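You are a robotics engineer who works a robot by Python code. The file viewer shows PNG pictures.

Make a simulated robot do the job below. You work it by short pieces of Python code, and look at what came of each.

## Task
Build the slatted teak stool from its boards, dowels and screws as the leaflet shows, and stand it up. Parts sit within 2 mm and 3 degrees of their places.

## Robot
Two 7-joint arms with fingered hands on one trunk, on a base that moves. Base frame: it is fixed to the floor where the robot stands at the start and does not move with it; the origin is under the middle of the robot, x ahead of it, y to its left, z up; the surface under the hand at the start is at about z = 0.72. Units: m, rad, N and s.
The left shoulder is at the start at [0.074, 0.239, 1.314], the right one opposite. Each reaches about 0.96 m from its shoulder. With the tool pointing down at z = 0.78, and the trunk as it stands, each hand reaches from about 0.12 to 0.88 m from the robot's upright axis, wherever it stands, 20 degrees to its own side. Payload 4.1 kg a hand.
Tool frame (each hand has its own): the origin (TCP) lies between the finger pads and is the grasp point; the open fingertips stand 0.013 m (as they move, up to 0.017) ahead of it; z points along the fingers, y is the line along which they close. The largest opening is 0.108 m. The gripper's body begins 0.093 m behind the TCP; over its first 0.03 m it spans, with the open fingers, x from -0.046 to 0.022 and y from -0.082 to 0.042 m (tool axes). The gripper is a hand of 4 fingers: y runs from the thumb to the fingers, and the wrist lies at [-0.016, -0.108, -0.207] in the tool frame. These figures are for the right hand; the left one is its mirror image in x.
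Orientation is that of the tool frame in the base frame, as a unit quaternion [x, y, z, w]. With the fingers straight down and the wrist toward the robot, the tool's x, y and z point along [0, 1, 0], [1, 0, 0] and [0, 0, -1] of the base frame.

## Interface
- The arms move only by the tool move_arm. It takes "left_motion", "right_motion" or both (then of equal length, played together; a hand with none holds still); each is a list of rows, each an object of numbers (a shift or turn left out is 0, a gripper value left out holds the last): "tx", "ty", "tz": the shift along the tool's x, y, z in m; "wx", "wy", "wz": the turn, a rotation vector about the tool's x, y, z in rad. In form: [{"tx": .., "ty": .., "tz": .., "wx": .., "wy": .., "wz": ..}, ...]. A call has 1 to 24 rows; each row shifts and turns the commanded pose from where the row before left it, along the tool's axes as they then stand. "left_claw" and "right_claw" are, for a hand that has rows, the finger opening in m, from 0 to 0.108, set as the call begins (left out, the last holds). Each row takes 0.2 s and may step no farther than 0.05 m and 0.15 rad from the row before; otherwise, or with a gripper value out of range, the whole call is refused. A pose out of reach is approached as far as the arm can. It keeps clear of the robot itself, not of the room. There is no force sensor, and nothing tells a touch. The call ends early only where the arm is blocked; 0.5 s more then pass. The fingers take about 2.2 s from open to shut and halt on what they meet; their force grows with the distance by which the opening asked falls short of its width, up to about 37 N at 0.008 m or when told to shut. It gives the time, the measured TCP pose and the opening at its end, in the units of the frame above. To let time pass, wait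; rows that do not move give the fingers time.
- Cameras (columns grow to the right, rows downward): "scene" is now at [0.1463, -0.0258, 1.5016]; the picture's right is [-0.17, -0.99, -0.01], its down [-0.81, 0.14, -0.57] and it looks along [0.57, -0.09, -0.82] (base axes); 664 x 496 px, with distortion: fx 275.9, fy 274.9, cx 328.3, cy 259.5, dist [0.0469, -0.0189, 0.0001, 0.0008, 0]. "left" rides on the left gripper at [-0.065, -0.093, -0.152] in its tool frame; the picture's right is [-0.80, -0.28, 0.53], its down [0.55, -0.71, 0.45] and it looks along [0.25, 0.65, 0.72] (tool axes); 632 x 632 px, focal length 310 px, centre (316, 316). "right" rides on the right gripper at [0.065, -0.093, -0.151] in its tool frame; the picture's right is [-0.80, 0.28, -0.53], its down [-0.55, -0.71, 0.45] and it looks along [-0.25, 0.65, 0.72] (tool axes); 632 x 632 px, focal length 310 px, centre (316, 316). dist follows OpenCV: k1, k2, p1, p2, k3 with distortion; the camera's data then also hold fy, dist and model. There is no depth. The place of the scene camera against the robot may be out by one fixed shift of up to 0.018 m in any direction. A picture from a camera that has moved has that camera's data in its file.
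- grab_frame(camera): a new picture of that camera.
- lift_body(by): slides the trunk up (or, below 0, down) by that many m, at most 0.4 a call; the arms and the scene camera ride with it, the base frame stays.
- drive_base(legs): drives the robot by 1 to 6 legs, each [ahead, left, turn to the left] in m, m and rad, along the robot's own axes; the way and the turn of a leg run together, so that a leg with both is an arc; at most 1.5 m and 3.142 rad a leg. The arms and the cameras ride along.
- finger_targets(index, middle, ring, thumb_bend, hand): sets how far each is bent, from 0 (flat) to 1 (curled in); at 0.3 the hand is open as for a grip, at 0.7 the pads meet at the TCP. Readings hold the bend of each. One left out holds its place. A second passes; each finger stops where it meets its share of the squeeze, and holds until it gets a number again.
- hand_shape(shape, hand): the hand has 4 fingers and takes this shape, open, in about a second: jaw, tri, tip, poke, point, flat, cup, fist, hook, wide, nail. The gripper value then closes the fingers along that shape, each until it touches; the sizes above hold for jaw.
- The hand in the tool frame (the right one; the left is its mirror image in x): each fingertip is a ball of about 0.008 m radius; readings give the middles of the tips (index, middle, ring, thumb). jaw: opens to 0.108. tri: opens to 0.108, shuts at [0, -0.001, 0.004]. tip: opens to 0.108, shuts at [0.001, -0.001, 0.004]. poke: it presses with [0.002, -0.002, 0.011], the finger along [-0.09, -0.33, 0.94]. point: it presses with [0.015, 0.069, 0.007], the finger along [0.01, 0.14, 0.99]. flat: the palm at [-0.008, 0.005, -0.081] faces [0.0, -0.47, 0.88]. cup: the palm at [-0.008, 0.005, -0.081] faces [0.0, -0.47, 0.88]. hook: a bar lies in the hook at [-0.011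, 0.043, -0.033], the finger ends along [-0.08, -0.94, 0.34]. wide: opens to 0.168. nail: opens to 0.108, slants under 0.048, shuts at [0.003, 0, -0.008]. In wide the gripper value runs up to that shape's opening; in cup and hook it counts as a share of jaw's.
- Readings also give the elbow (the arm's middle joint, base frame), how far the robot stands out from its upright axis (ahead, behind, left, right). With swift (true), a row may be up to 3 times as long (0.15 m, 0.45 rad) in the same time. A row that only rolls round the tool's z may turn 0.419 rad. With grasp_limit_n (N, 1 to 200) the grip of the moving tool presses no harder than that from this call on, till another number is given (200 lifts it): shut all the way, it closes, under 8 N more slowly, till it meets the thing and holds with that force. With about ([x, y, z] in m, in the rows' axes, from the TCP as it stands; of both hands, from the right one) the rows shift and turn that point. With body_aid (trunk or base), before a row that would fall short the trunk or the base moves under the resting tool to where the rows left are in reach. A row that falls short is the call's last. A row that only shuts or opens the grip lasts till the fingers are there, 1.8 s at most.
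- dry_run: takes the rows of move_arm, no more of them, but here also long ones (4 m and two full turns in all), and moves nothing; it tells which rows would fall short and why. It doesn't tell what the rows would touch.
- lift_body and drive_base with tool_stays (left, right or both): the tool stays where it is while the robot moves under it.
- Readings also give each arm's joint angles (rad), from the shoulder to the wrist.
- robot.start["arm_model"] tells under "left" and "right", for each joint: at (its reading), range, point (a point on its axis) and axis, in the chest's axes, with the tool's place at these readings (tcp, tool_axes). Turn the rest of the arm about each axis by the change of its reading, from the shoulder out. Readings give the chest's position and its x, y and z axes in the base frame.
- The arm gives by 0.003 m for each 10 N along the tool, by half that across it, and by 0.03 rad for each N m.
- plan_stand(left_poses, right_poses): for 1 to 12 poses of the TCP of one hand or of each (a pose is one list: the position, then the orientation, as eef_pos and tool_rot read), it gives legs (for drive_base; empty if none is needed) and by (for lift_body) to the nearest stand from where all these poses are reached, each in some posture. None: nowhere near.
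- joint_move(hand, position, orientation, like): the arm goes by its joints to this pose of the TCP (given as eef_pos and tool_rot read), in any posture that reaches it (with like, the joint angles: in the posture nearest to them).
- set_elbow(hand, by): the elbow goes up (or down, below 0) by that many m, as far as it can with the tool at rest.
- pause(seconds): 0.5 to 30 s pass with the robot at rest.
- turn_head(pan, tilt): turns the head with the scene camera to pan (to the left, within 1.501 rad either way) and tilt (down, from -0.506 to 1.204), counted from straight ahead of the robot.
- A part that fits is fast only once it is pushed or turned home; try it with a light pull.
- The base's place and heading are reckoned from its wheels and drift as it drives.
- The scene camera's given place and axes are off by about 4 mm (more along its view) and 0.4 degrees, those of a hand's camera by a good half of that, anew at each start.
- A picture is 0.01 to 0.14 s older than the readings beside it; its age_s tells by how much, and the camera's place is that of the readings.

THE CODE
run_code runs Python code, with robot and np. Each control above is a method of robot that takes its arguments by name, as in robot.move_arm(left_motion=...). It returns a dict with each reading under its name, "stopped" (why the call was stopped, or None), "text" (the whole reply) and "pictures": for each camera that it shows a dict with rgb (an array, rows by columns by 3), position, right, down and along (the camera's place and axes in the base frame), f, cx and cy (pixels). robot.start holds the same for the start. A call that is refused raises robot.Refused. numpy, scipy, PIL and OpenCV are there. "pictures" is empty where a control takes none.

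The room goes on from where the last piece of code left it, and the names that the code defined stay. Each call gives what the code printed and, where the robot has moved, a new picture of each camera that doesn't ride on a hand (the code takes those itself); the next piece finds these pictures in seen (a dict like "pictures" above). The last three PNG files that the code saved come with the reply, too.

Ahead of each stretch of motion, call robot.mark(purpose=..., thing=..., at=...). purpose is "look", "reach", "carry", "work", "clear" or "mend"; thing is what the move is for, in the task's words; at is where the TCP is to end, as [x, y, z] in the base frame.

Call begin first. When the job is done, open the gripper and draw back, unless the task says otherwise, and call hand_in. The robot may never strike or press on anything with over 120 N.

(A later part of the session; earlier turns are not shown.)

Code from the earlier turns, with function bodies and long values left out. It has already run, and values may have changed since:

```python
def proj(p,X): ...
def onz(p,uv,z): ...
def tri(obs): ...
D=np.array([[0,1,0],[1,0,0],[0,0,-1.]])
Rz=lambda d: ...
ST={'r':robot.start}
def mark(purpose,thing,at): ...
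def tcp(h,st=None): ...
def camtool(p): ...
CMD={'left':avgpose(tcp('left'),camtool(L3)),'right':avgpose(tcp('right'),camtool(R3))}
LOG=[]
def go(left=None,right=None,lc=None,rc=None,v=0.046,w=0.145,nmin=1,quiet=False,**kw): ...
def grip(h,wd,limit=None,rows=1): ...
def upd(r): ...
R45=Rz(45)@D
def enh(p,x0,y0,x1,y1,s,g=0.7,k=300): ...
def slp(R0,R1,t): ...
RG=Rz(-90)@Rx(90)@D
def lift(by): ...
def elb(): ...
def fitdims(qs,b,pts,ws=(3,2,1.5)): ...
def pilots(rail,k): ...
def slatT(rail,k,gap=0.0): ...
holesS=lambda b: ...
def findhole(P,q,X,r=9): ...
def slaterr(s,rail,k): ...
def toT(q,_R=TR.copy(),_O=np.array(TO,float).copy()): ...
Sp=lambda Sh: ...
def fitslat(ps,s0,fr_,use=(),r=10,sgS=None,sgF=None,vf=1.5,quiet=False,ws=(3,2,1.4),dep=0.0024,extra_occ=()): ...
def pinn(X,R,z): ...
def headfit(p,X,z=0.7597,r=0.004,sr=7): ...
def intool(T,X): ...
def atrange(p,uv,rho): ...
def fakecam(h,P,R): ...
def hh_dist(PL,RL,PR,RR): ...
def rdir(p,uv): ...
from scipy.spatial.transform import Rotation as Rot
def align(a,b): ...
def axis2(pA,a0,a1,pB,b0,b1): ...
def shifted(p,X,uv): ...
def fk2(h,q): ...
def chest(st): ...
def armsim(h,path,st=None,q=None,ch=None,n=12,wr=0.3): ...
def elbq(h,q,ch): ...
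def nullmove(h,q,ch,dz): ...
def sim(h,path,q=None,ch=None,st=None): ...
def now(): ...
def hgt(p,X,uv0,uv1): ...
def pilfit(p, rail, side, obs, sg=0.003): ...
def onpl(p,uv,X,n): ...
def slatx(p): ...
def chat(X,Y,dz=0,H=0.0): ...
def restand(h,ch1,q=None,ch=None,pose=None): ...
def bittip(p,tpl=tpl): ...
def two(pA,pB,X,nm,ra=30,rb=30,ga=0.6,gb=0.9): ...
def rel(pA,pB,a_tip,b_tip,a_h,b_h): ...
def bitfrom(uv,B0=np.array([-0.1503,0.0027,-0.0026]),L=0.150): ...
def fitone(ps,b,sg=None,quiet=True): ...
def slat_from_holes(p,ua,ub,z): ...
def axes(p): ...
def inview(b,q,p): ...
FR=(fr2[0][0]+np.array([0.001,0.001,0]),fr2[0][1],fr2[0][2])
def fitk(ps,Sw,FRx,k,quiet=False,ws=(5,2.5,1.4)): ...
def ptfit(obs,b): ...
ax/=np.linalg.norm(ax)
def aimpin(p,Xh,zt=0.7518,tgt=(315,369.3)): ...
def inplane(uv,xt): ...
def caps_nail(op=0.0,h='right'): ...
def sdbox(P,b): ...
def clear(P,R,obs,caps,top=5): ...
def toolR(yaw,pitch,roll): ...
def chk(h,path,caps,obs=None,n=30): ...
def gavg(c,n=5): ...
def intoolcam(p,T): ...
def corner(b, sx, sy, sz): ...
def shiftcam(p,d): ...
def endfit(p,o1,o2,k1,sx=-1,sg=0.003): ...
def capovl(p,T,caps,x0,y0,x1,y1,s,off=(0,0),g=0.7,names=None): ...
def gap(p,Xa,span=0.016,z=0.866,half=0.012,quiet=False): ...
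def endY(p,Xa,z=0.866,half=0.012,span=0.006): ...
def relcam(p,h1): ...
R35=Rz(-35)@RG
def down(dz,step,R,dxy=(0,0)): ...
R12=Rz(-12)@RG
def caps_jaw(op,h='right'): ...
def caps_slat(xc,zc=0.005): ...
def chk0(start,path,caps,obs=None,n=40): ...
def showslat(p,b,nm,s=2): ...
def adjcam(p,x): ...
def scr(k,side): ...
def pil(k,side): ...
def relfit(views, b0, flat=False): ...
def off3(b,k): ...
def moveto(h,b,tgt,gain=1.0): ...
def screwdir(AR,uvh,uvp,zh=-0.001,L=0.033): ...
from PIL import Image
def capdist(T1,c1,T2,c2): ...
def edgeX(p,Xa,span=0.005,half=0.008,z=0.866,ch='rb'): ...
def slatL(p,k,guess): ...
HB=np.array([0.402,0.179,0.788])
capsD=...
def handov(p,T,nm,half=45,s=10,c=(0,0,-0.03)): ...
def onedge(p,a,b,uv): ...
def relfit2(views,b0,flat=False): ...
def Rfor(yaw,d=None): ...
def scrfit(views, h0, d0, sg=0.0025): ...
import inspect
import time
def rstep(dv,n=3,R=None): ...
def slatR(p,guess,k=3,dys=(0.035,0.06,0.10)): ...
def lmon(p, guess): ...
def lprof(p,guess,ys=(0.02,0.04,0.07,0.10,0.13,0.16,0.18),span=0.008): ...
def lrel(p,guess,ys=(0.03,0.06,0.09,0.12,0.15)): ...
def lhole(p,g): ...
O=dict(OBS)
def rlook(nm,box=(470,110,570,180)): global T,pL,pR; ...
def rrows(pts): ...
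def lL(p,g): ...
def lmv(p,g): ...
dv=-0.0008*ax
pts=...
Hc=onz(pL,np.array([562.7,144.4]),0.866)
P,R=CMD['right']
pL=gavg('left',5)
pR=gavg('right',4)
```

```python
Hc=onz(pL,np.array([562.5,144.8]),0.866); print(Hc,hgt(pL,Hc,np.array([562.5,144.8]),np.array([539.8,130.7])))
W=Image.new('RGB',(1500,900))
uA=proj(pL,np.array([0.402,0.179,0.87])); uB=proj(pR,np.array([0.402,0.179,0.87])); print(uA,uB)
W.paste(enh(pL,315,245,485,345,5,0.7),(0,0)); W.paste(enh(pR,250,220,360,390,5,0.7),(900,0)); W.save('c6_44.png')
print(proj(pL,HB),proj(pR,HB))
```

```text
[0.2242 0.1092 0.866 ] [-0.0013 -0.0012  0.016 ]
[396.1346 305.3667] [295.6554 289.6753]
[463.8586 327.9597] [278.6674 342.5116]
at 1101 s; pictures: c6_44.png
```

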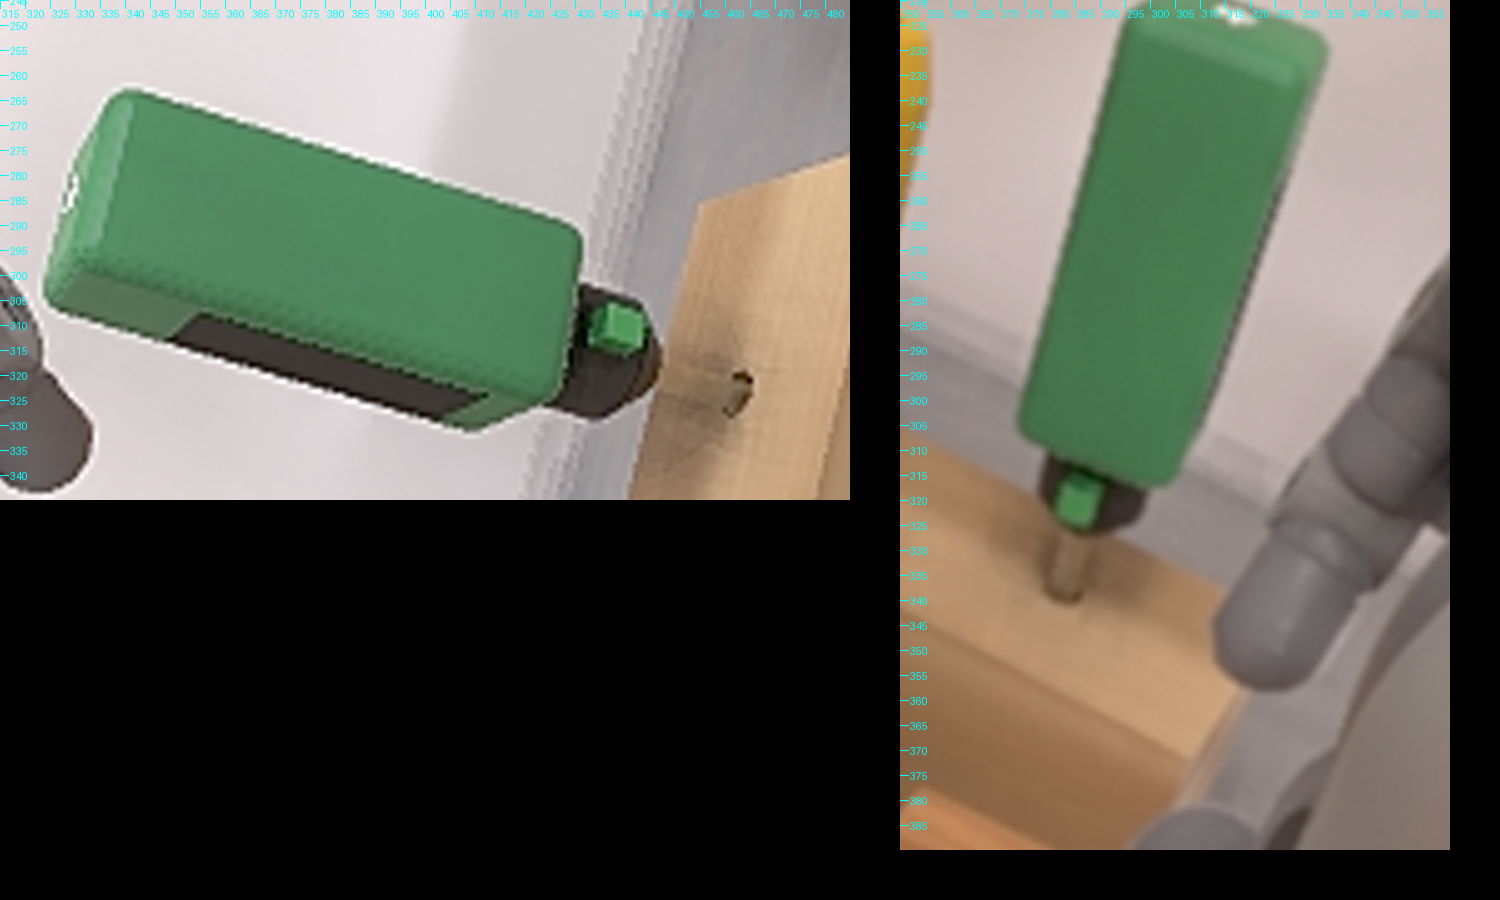

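```python
hb,r1=tri([(pL,np.array([462.5,323.7])),(pR,np.array([282.7,338.7]))]); tp,r2=tri([(pL,np.array([329,283.5])),(pR,np.array([317.5,222.5]))]); bt,r3=tri([(pL,np.array([438.5,310.5])),(pR,np.array([285.5,320.]))])
print(hb,r1,tp,r2,bt,r3,HB)
print('left only',onz(pL,np.array([462.5,323.7]),0.788),'right only',onz(pR,np.array([282.7,338.7]),0.788))
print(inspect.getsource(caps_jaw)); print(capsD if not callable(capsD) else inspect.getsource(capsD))
for i,(h,c,t) in enumerate(LOG):
    if h=='left' and c[0][0]>0.29 and c[0][1]>0.15: print(i,np.round(c[0],4),np.round(t[0],4))
```

```text
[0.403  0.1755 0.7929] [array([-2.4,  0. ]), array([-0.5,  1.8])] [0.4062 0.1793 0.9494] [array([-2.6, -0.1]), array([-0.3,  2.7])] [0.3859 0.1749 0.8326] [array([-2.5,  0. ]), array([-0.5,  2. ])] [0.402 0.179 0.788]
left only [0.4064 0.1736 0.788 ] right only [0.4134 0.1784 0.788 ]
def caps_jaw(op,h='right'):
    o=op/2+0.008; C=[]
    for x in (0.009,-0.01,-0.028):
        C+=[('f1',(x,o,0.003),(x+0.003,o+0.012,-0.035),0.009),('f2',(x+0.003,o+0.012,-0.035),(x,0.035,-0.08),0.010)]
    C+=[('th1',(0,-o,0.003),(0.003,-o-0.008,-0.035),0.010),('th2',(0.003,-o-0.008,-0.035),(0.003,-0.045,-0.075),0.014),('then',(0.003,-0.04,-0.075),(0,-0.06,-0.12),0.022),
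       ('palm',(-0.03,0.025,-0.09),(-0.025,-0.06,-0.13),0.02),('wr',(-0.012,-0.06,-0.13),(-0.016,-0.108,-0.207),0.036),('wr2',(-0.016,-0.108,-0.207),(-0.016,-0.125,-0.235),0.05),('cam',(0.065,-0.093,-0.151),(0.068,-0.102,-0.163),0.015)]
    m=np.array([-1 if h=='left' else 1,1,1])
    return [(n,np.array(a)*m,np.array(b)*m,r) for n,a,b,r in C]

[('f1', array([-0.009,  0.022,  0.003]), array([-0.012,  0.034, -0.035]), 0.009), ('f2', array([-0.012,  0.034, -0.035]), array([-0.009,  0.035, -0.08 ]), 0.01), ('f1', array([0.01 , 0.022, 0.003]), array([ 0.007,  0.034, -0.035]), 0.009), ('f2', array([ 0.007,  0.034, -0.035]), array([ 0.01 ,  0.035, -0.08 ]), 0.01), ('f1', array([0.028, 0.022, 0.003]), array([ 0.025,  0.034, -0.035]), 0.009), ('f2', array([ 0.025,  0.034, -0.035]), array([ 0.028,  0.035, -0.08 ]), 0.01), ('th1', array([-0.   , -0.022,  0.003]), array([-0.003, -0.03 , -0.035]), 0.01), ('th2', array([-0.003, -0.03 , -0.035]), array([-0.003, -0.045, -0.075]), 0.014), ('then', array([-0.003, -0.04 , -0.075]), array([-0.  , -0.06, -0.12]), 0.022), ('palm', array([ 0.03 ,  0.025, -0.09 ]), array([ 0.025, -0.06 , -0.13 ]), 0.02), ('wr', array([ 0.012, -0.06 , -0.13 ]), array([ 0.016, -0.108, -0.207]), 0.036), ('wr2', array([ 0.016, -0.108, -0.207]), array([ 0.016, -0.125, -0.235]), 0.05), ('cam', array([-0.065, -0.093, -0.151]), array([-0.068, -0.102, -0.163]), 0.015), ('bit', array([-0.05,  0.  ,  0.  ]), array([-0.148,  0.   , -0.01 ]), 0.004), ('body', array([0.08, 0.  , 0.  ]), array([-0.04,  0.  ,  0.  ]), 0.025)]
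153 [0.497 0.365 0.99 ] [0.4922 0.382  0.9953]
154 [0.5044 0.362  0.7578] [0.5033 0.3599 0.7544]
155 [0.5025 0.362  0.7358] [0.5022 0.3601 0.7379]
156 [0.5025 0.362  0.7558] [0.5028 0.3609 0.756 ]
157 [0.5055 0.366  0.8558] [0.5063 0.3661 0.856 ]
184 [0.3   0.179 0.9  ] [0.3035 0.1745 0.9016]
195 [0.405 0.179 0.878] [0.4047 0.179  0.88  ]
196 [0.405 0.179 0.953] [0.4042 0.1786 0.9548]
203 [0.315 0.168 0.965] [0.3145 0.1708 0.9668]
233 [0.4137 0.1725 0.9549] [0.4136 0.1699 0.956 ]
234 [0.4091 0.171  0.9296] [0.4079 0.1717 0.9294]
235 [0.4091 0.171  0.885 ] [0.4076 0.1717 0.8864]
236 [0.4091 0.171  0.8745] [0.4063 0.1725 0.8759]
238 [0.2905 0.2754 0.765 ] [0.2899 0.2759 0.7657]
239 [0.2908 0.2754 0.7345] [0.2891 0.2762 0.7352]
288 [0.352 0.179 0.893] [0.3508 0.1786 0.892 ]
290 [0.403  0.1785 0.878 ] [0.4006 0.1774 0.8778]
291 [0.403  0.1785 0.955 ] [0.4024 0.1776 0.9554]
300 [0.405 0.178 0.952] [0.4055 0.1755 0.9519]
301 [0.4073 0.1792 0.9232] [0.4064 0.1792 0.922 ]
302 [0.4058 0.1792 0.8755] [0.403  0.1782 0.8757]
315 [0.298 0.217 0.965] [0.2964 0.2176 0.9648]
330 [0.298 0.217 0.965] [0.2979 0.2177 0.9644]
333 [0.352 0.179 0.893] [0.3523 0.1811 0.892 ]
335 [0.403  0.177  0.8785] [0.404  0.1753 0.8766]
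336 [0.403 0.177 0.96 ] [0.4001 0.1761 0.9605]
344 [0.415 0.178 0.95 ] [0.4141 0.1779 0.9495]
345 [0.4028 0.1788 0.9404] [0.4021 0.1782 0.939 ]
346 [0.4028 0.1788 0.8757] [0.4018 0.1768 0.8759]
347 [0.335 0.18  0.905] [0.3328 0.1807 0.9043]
at 1101 s; pictures: none, as the robot has not moved
```

```python
S4n=slatT(FR,3,0); O['s4']=(S4n[0],O['s3'][1],O['s3'][2]); print(O['s4'][0],O['s3'][0])
O['sL']=(np.array([0.224,0.112,0.874]),np.eye(3),np.array([0.009,0.009,0.017]))
R0=CMD['left'][1]
pl=[(np.array([0.285,0.225,0.94]),slp(R0,RG,0.6)),(np.array([0.315,0.186,0.915]),RG),(np.array([0.352,0.178,0.895]),RG)]
Ol={k:v for k,v in O.items()}
chk('left',pl,caps_jaw(0.075,'left'),Ol,n=40)
pl2=[(np.array([0.38,0.1765,0.885]),RG),(np.array([0.403,0.1765,0.8785]),RG)]
On={k:v for k,v in O.items() if k!='drv'}
for P,R in pl[-1:]+pl2: print(clear(P,R,On,caps_jaw(0.075,'left'),3))
R0=CMD['right'][1]; sRh=np.array([0.2335,-0.168,0.882]); PvR=np.array([0.274,-0.316,0.915])
pr=[(np.array([0.225,0.02,0.935]),slp(R0,R45@np.eye(3) if False else Rz(45)@D,0.3)),(np.array([0.235,-0.17,0.945]),slp(R0,Rz(45)@D,0.8)),(PvR,Rz(45)@D)]
print(np.round(R45,3),np.round(Rz(45)@D,3))
chk('right',pr,caps_nail(0.018),O,n=50)
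sim('left',pl+pl2,st=now()); sim('right',pr,st=now())
c=fakecam('right',PvR,R45); print(proj(c,sRh),c['position'])
for i,(h,c_,t) in enumerate(LOG[325:350]): print(325+i,h,np.round(c_[0],4))
```

```text
[ 0.2287 -0.0248  0.8585] [ 0.1707 -0.027   0.8584]
[((19.3, 'f2', 's4'), np.float64(0.97)), ((20.5, 'f2', 's4'), np.float64(0.95)), ((22.8, 'f2', 's4'), np.float64(1.0)), ((24.6, 'f2', 's4'), np.float64(0.92)), ((27.9, 'f2', 's4'), np.float64(0.9)), ((32.4, 'f2', 's4'), np.float64(0.87))]
[(22.8, 'f2', 's4'), (29.2, 'th1', 'yel'), (36.4, 'f2', 's4')]
[(13.9, 'th1', 'yel'), (31.2, 'th2', 'yel'), (42.4, 'palm', 's4')]
[(9.3, 'th1', 'yel'), (10.9, 'th2', 'yel'), (44.2, 'then', 'yel')]
[[-0.707  0.707  0.   ]
 [ 0.707  0.707  0.   ]
 [ 0.     0.    -1.   ]] [[-0.707  0.707  0.   ]
 [ 0.707  0.707  0.   ]
 [ 0.     0.    -1.   ]]
[((24.4, 'th1', 'sL'), np.float64(0.0)), ((29.7, 'th1', 'sL'), np.float64(0.02)), ((36.2, 'th1', 'sL'), np.float64(0.04)), ((43.5, 'th1', 'sL'), np.float64(0.06)), ((47.0, 'th2', 's3'), np.float64(0.08)), ((49.9, 'th2', 's3'), np.float64(0.1))]
  [0.285 0.225 0.94 ] [ 0.8   1.33 -2.    1.65 -1.62 -1.12  1.78] elb [0.019 0.422 1.295] wr [0.07 0.3  0.99] mg 0.57 j3
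  [0.315 0.186 0.915] [ 0.79  1.15 -1.99  1.41 -1.79 -1.19  1.56] elb [0.055 0.388 1.247] wr [0.11 0.29 0.93] mg 0.58 j3
  [0.352 0.178 0.895] [ 0.8   1.06 -1.97  1.27 -1.78 -1.18  1.62] elb [0.074 0.366 1.227] wr [0.15 0.29 0.91] mg 0.59 j3
  [0.38  0.176 0.885] [ 0.81  1.   -1.96  1.16 -1.78 -1.16  1.69] elb [0.087 0.35  1.216] wr [0.17 0.28 0.9 ] mg 0.60 j3
  [0.403 0.176 0.878] [ 0.82  0.96 -1.96  1.07 -1.78 -1.15  1.75] elb [0.096 0.337 1.208] wr [0.2  0.28 0.89] mg 0.60 j3
  [0.225 0.02  0.935] [ 0.91  0.25 -1.7   1.85 -0.15 -1.26  1.87] elb [ 0.163 -0.415  1.149] wr [ 0.1  -0.09  1.1 ] mg 0.65 j2
  [ 0.235 -0.17   0.945] [ 1.06  0.76 -1.83  2.16  0.01 -0.93  1.61] elb [ 0.173 -0.579  1.267] wr [ 0.15 -0.27  1.14] mg 0.35 j4
  [ 0.274 -0.316  0.915] [ 1.08  1.05 -1.92  2.03  0.01 -0.5   1.43] elb [ 0.128 -0.659  1.325] wr [ 0.21 -0.4   1.12] mg 0.48 j4
[170.963  213.3215] [ 0.1634 -0.3361  1.066 ]
325 right [0.171 0.112 0.916]
326 right [0.1738 0.1143 0.906 ]
327 right [0.1727 0.1137 0.9036]
328 left [0.22  0.235 0.975]
329 right [0.1741 0.115  0.8928]
330 left [0.298 0.217 0.965]
331 right [0.1675 0.1072 0.919 ]
332 right [ 0.195 -0.2    0.915]
333 left [0.352 0.179 0.893]
334 right [ 0.2161 -0.3165  0.915 ]
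335 left [0.403  0.177  0.8785]
336 left [0.403 0.177 0.96 ]
337 left [ 0.1815 -0.1693  1.0454]
338 left [ 0.1812 -0.1755  1.0386]
339 left [0.1732 0.1071 1.0467]
340 right [ 0.1853 -0.0325  0.907 ]
341 left [0.177  0.1097 1.0355]
342 left [0.1753 0.1068 1.0415]
343 left [0.1761 0.1052 1.0371]
344 left [0.415 0.178 0.95 ]
345 left [0.4028 0.1788 0.9404]
346 left [0.4028 0.1788 0.8757]
347 left [0.335 0.18  0.905]
348 left [0.0895 0.0121 1.12  ]
349 right [ 0.3534 -0.436   1.    ]
at 1101 s; pictures: none, as the robot has not moved
```

```python
mark('reach','driver',pl2[-1][0])
go(left=pl,right=pr,lc=0.075,v=0.04); elb()
time.sleep(0.4); pL=gavg('left',4); pR=gavg('right',4)
Image.fromarray(pL['rgb']).resize((1264,1264),Image.LANCZOS).save('c6_45.png'); Image.fromarray(pR['rgb']).save('c6_46.png')
print(proj(pL,HB),proj(pL,hb),proj(pL,tp),proj(pL,bt))
```

```text
rows 13 t 1104.2
left tcp [0.3512 0.1771 0.8953] off(mm) [-0.8 -0.9  0.3] rot(mrad) [-3. -3. -8.] grip 0.0769 q [ 0.78  1.07 -1.96  1.25 -1.8  -1.21  1.64]
right tcp [ 0.2717 -0.3185  0.9148] off(mm) [-2.3 -2.5 -0.2] rot(mrad) [ 4.  2. 11.] grip 0.0193 q [ 1.04  1.04 -1.88  2.07  0.04 -0.55  1.38]
elbows [0.06  0.341 1.234] [ 0.123 -0.707  1.293]
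[501.5642 320.3667] [490.7686 321.2621] [302.1253 437.9659] [427.4733 342.9495]
at 1104 s; pictures: scene, c6_45.png, c6_46.png
```

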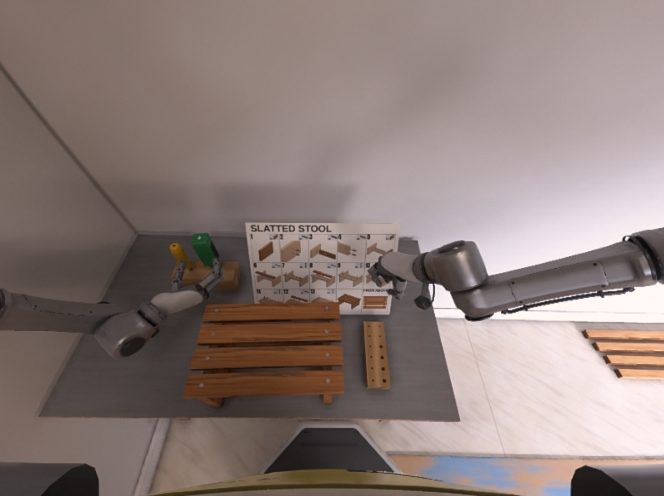

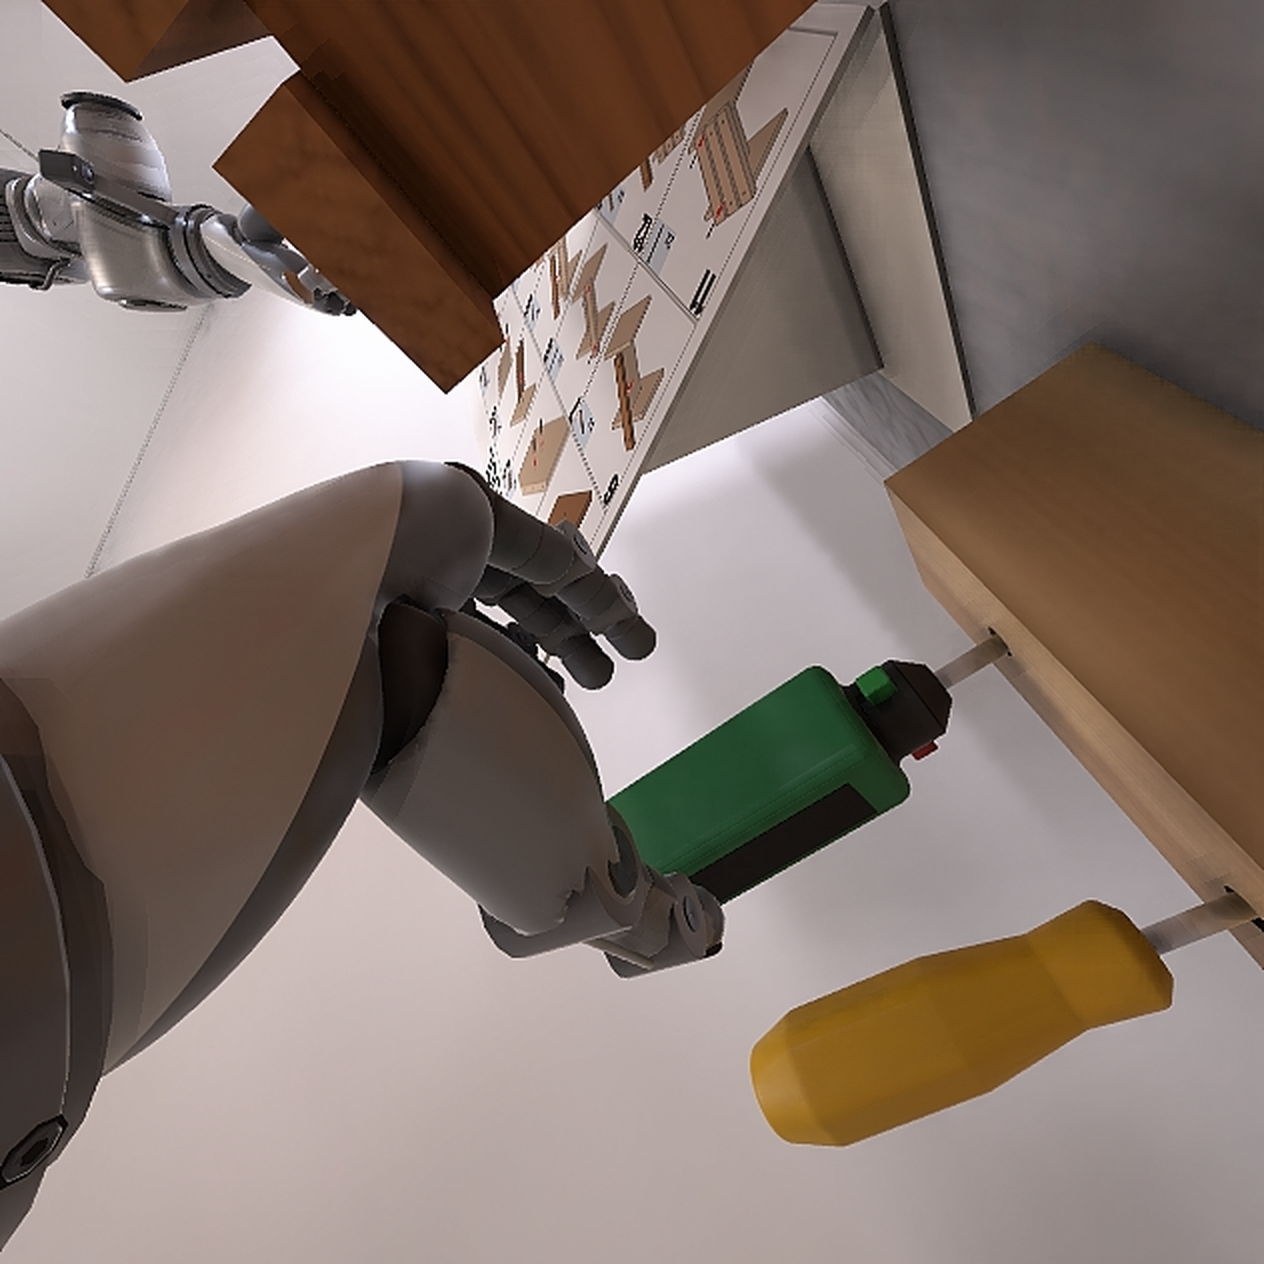

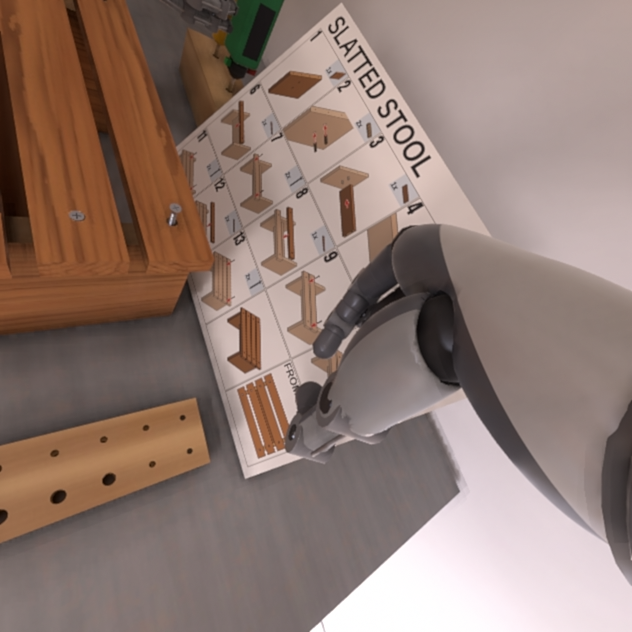

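```python
go(left=[(np.array([0.38,0.177,0.885]),RG),(np.array([0.403,0.177,0.8785]),RG)],v=0.02)
grip('left',0.02,limit=200); upd(robot.pause(seconds=0.5))
print(ST['r']['left_grip_width'],ST['r']['left_fingertips'])
mark('carry','driver',[0.403,0.177,0.96])
go(left=[(np.array([0.403,0.177,0.96]),RG)],v=0.02); elb()
time.sleep(0.4); pL=gavg('left',4); pR=gavg('right',4)
Image.fromarray(pL['rgb']).resize((1264,1264),Image.LANCZOS).save('c6_47.png'); print(ST['r']['left_grip_width'])
```

```text
rows 3 t 1105.2
left tcp [0.4016 0.1756 0.8793] off(mm) [-1.4 -1.4  0.8] rot(mrad) [-3. -3. -8.] grip 0.0769 q [ 0.8   0.97 -1.94  1.06 -1.82 -1.18  1.77]
left grip 0.0294 bend [0.58, 0.58, 0.58, 0.55] tips [[-0.0089, 0.0241, 0.0039], [0.0097, 0.0237, 0.0043], [0.0269, 0.0244, -0.0007], [0.0013, -0.0283, 0.0036]]
0.0289 [[-0.0089, 0.0241, 0.0039], [0.0097, 0.0237, 0.0043], [0.0269, 0.0244, -0.0007], [0.0013, -0.0283, 0.0036]]
rows 6 t 1109.8
left tcp [0.4032 0.1778 0.9594] off(mm) [ 0.2  0.8 -0.6] rot(mrad) [-3. -0. -7.] grip 0.0281 q [ 0.93  1.15 -1.97  1.35 -1.79 -1.1   1.69]
elbows [0.075 0.347 1.283] [ 0.123 -0.707  1.293]
0.0281
at 1110 s; pictures: scene, c6_47.png
```

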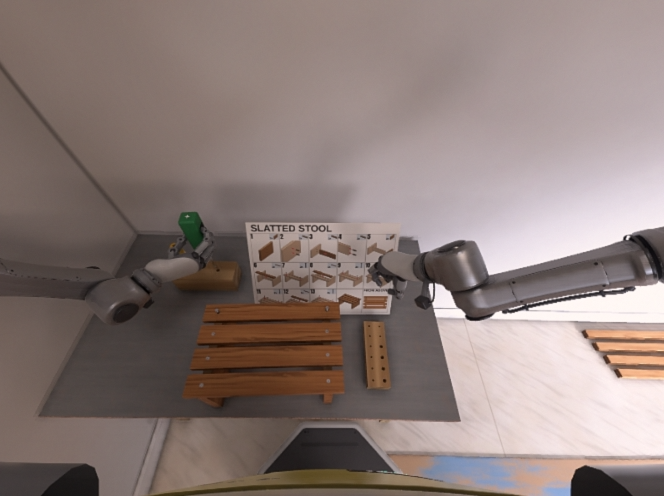

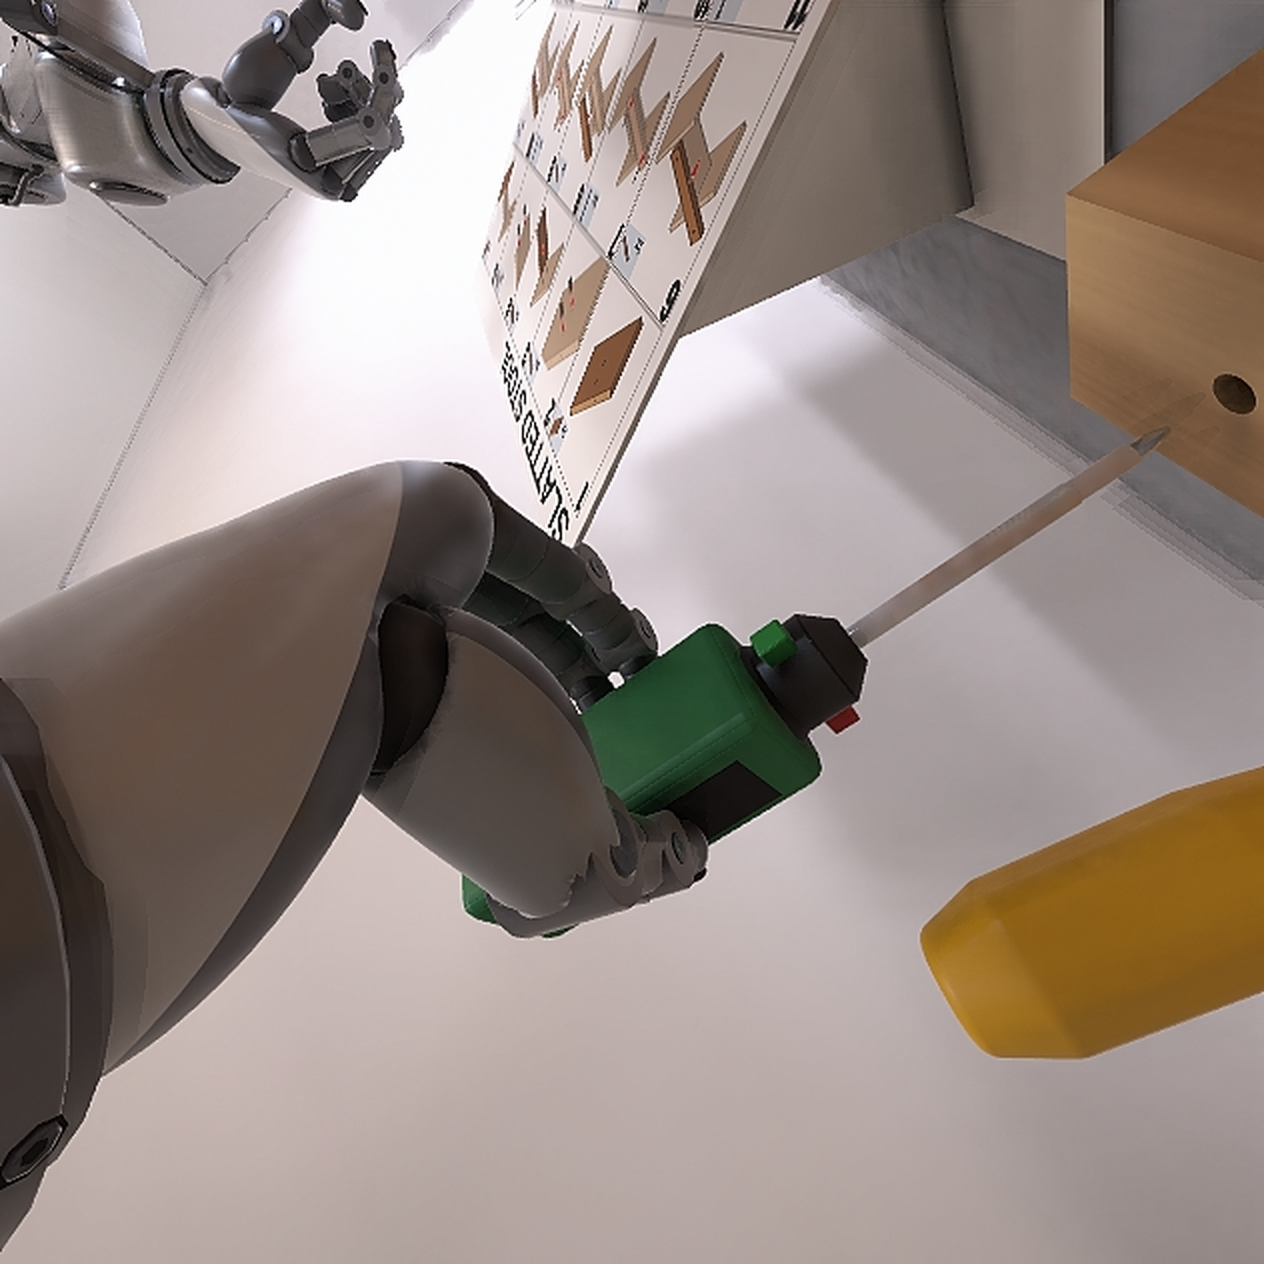

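```python
BT=bitfrom(np.array([584.2,214.3]),L=0.151); B1=bitfrom(np.array([429.,318.5]),L=0.066); print(BT,B1,(BT-B1)/np.linalg.norm(BT-B1))
uvh=np.array([176.0,208.0]); hd,uv,s=headfit(pR,onz(pR,uvh,0.882),z=0.882,sr=4); print('head by right cam',hd,uv)
print(np.round(R35,3),np.round(Rot.from_matrix(R35@RG.T).as_rotvec(degrees=True),1),np.round(Rot.from_matrix(R12@RG.T).as_rotvec(degrees=True),1))
HR=np.array([0.2335,-0.169,0.882])
Ph=HR+[0,0,0.014]-R35@BT; print(Ph)
pl=[(np.array([0.385,0.175,1.01]),RG),(np.array([0.285,0.12,1.07]),slp(RG,R35,0.3)),(np.array([0.24,-0.06,1.07]),slp(RG,R35,0.9)),(Ph,R35)]
cD=[c for c in capsD if c[0]!='bit']+[('bit',np.array([-0.05,0,0]),BT,0.003)]
chk('left',pl,cD,{k:v for k,v in O.items() if k!='drv'},n=50); sim('left',pl,st=now()); print(capdist((Ph,R35),cD,CMD['right'],caps_nail(0.018)))
```

```text
[-0.151  -0.0038 -0.0085] [-0.066  -0.0693 -0.1131] [-0.5671  0.4369  0.6982]
head by right cam [ 0.2341 -0.1655  0.882 ] [174.5  207.75]
[[ 0.    -0.574  0.819]
 [-0.    -0.819 -0.574]
 [ 1.     0.    -0.   ]] [  0.   0. -35.] [  0.   0. -12.]
[ 0.2382 -0.177   1.047 ]
[((10.5, 'bit', 'sR'), np.float64(1.0)), ((13.6, 'bit', 'sR'), np.float64(0.98)), ((18.0, 'bit', 'blk'), np.float64(0.0)), ((20.2, 'bit', 'sR'), np.float64(0.96)), ((28.7, 'bit', 'blk'), np.float64(0.02)), ((28.7, 'bit', 'sR'), np.float64(0.94))]
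  [0.385 0.175 1.01 ] [ 1.01  1.26 -1.97  1.55 -1.75 -1.01  1.62] elb [0.069 0.395 1.32 ] wr [0.18 0.28 1.03] mg 0.60 j3
  [0.285 0.12  1.07 ] [ 1.08  1.44 -2.04  1.9  -1.9  -0.96  1.53] elb [0.028 0.422 1.371] wr [0.1  0.26 1.09] mg 0.53 j3
  [ 0.24 -0.06  1.07] [ 1.15  1.16 -2.01  2.   -1.95 -0.79  1.44] elb [0.112 0.364 1.334] wr [0.12 0.14 1.09] mg 0.52 j4
  [ 0.238 -0.177  1.047] [ 1.08  0.88 -1.9   1.91 -1.77 -0.69  1.24] elb [0.161 0.292 1.267] wr [0.13 0.03 1.06] mg 0.60 j4
(0.082, 'body', 'idx3')
at 1110 s; pictures: none, as the robot has not moved
```

```python
Ph=Ph+[0,0.001,0]; pl[-1]=(Ph,R35)
mark('carry','driver',Ph)
go(left=pl,v=0.04); elb()
def look2(X,nm,ra=30,rb=30):
    global pL,pR
    time.sleep(0.4); pL=gavg('left',4); pR=gavg('right',4); two(pL,pR,X,nm,ra,rb)
look2(HR+[0,0,0.004],'c6_48.png',36,30)
```

```text
rows 16 t 1113.5
left tcp [ 0.236  -0.1754  1.0475] off(mm) [-2.3  0.6  0.5] rot(mrad) [ 5.  4. -4.] grip 0.0275 q [ 1.06  0.91 -1.9   1.94 -1.8  -0.7   1.24]
elbows [0.147 0.277 1.266] [ 0.124 -0.704  1.289]
at 1114 s; pictures: scene, c6_48.png
```

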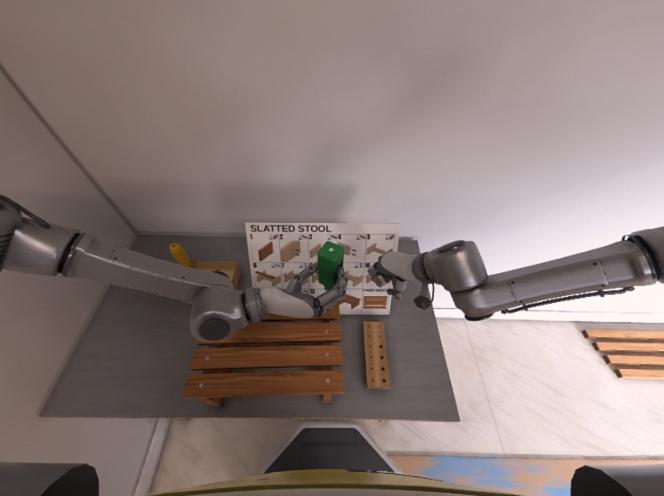

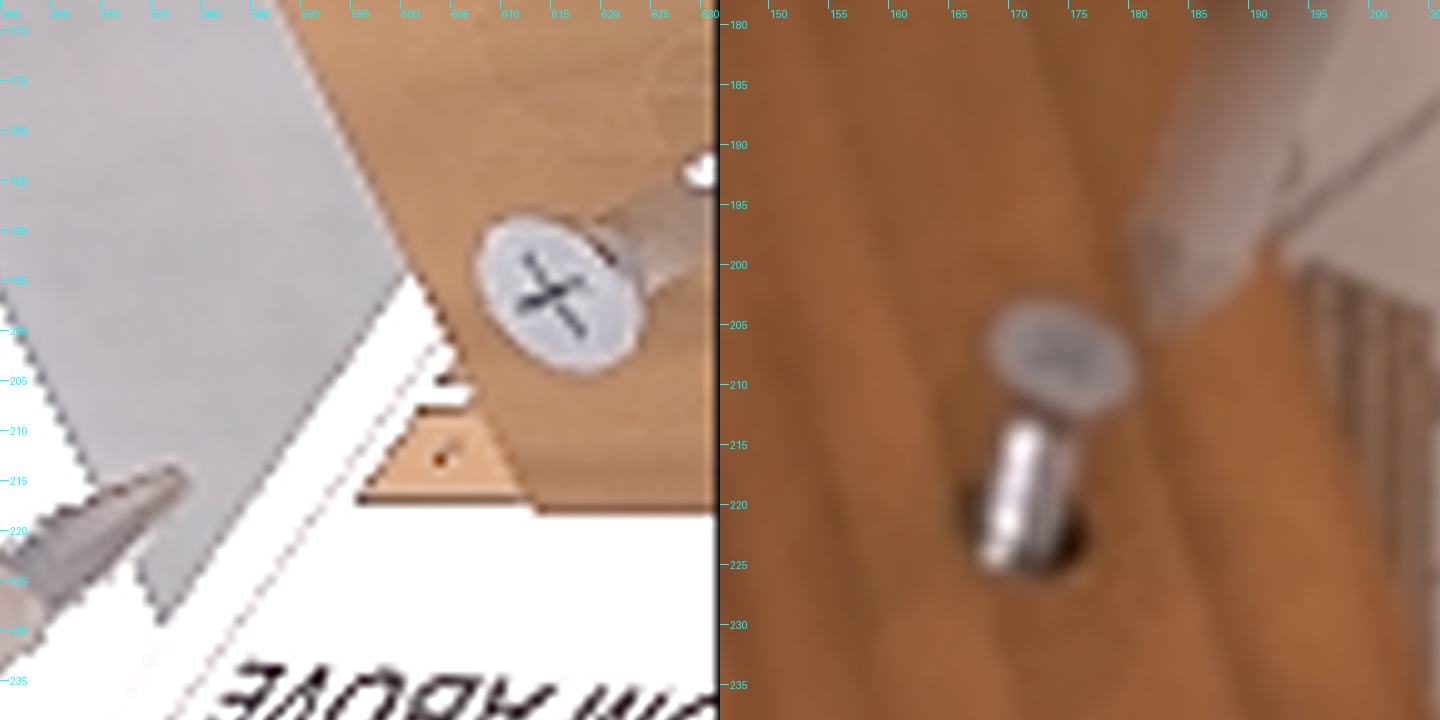

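```python
dv,tp_,hd_=rel(pL,pR,np.array([578.3,214.7]),np.array([183,206.3]),np.array([615.7,196.4]),np.array([174.6,207.7]))
W=Image.new('RGB',(1500,900)); W.paste(enh(pL,400,170,632,350,3,0.6),(0,0)); W.paste(enh(pR,150,60,290,240,5,0.9),(760,0)); W.save('c6_49.png')
T=camtool(pL); print('BT',intool(T,tp_))
```

```text
tip [ 0.235  -0.1746  0.8935] head [ 0.2333 -0.1663  0.8825] head-tip mm [ -1.6   8.4 -11. ] res [-0.1  1.6 -1.1  0.3] [-0.   1.5 -0.8  0.2]
BT [-0.1534  0.0016 -0.001 ]
at 1114 s; pictures: c6_49.png
```

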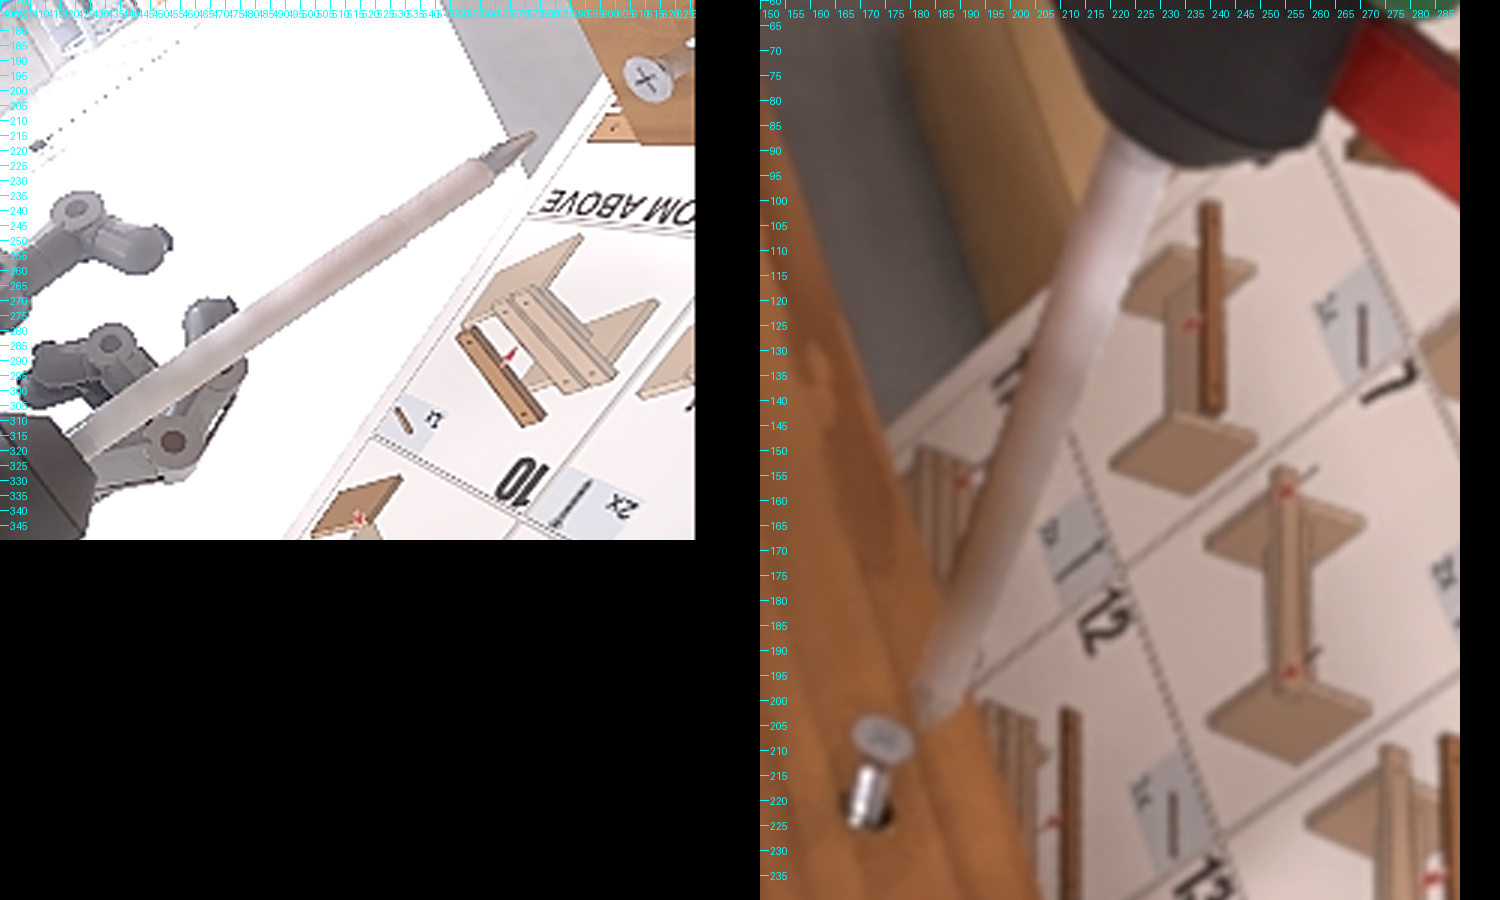

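```python
print(CMD['left'][0],tcp('left')[0])
look2(hd_+[0,0,0.004],'c6_50.png',36,30)
print('bit axis',axis2(pL,np.array([428.,317.]),np.array([578.3,214.7]),pR,np.array([225.,92.]),np.array([183,206.3])))
print('screw axis',axis2(pL,np.array([615.7,196.4]),np.array([631.,187.5]),pR,np.array([174.6,207.7]),np.array([171.2,222.])))
```

```text
[ 0.2382 -0.176   1.047 ] [ 0.236  -0.1754  1.0475]
bit axis [-0.0437 -0.0151 -0.9989]
screw axis [ 0.0335  0.0082 -0.9994]
at 1114 s; pictures: c6_50.png
```

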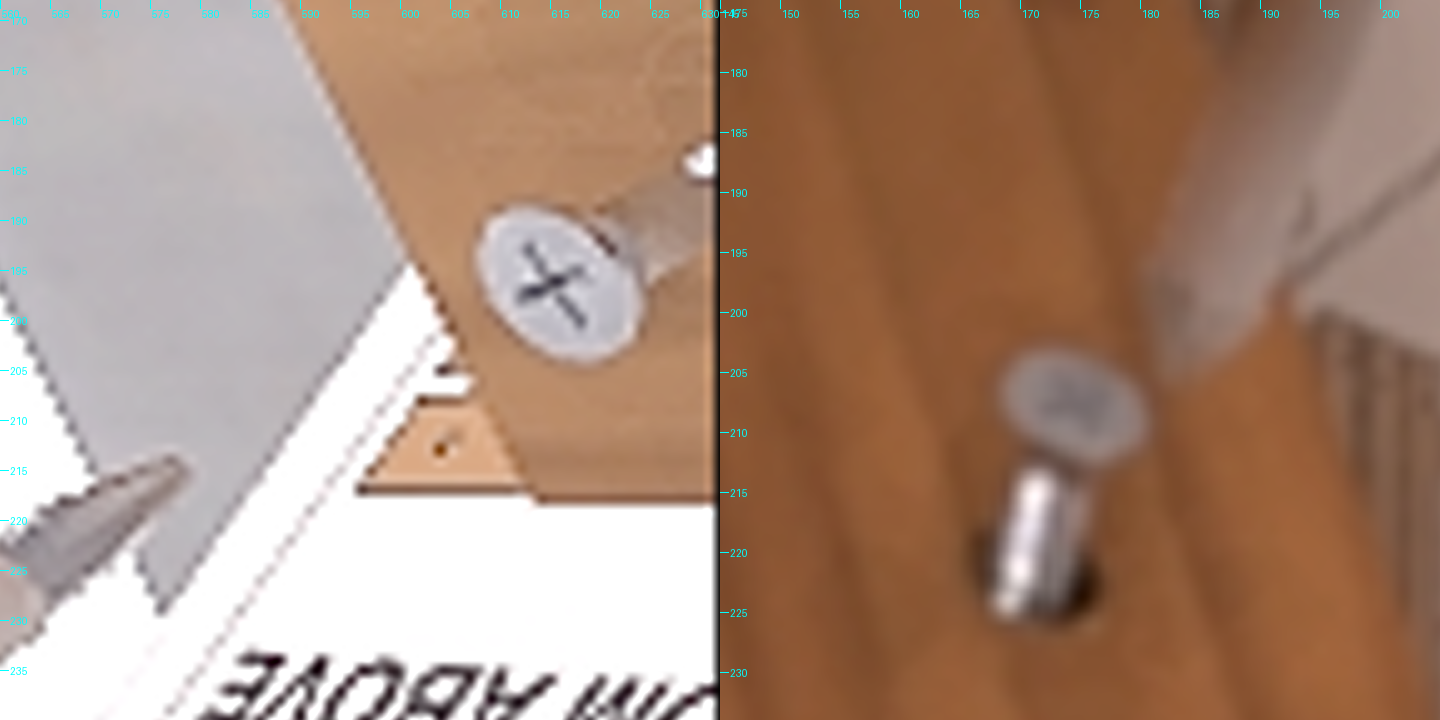

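```python
T=camtool(pL); BT=intool(T,tp_)
Q=align(np.array([-0.035,-0.012,-1])/np.linalg.norm([-0.035,-0.012,-1]),np.array([0,0,-1.])); RW=Q@CMD['left'][1]
Pn=CMD['left'][0]+(hd_+[0,0,0.0038]-(Q@T[1])@BT-T[0]); print(Pn-CMD['left'][0])
mark('reach','screw',Pn)
go(left=[(Pn,RW)],nmin=4)
look2(hd_+[0,0,0.002],'c6_51.png',24,24)
```

```text
[-0.007   0.0065 -0.0072]
rows 4 t 1114.8
left tcp [ 0.2298 -0.1674  1.0403] off(mm) [-1.4  2.   0.5] rot(mrad) [-3.  5. -6.] grip 0.0275 q [ 1.04  0.92 -1.91  1.93 -1.83 -0.71  1.22]
at 1115 s; pictures: scene, c6_51.png
```

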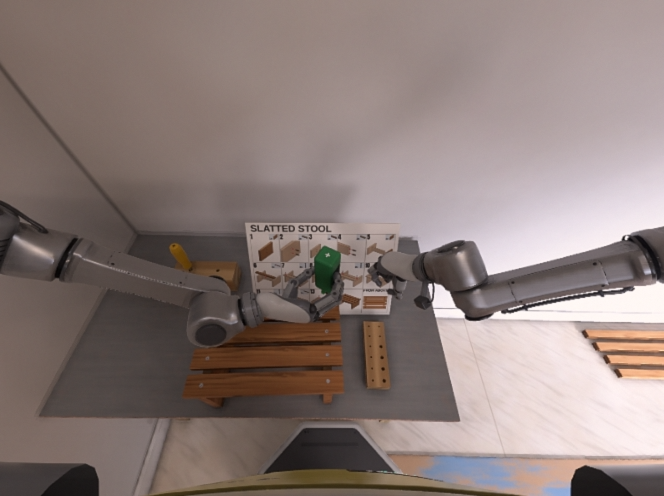

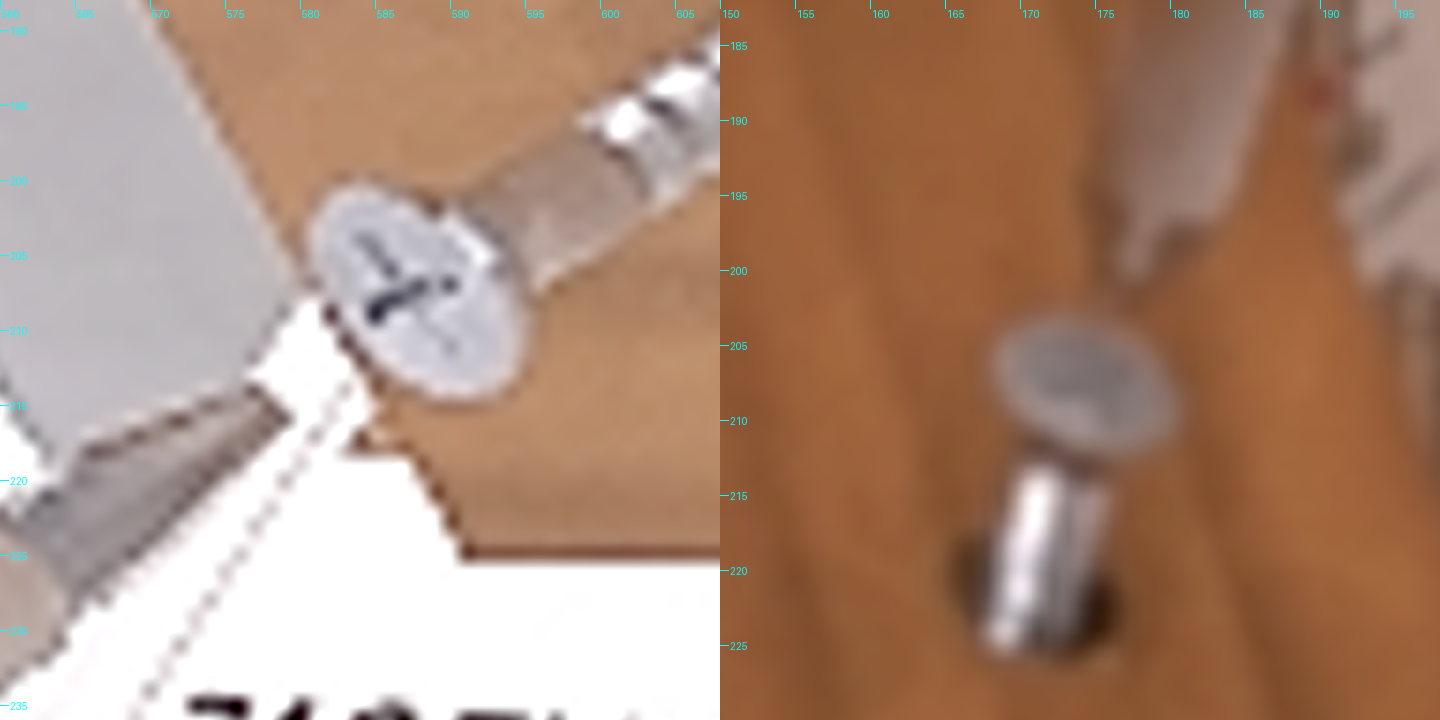

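```python
dv,tp_,hd_=rel(pL,pR,np.array([578.2,214.7]),np.array([177,201.3]),np.array([587.5,207.4]),np.array([174.4,207.6]))
```

```text
tip [ 0.2336 -0.1656  0.8878] head [ 0.2331 -0.1665  0.8824] head-tip mm [-0.5 -0.9 -5.3] res [ 0.   2.8 -1.8  0.6] [ 0.   1.8 -1.1  0.4]
at 1115 s; pictures: none, as the robot has not moved
```

```python
mark('work','screw',CMD['left'][0]+[0,0,-0.0035])
down(0.0036,0.0012,RW,(-0.0004,-0.0007))
look2(hd_+[0,0,0.001],'c6_52.png',20,20)
```

```text
stopped None lag [-3.   2.9  0.8]
at 1116 s; pictures: scene, c6_52.png
```

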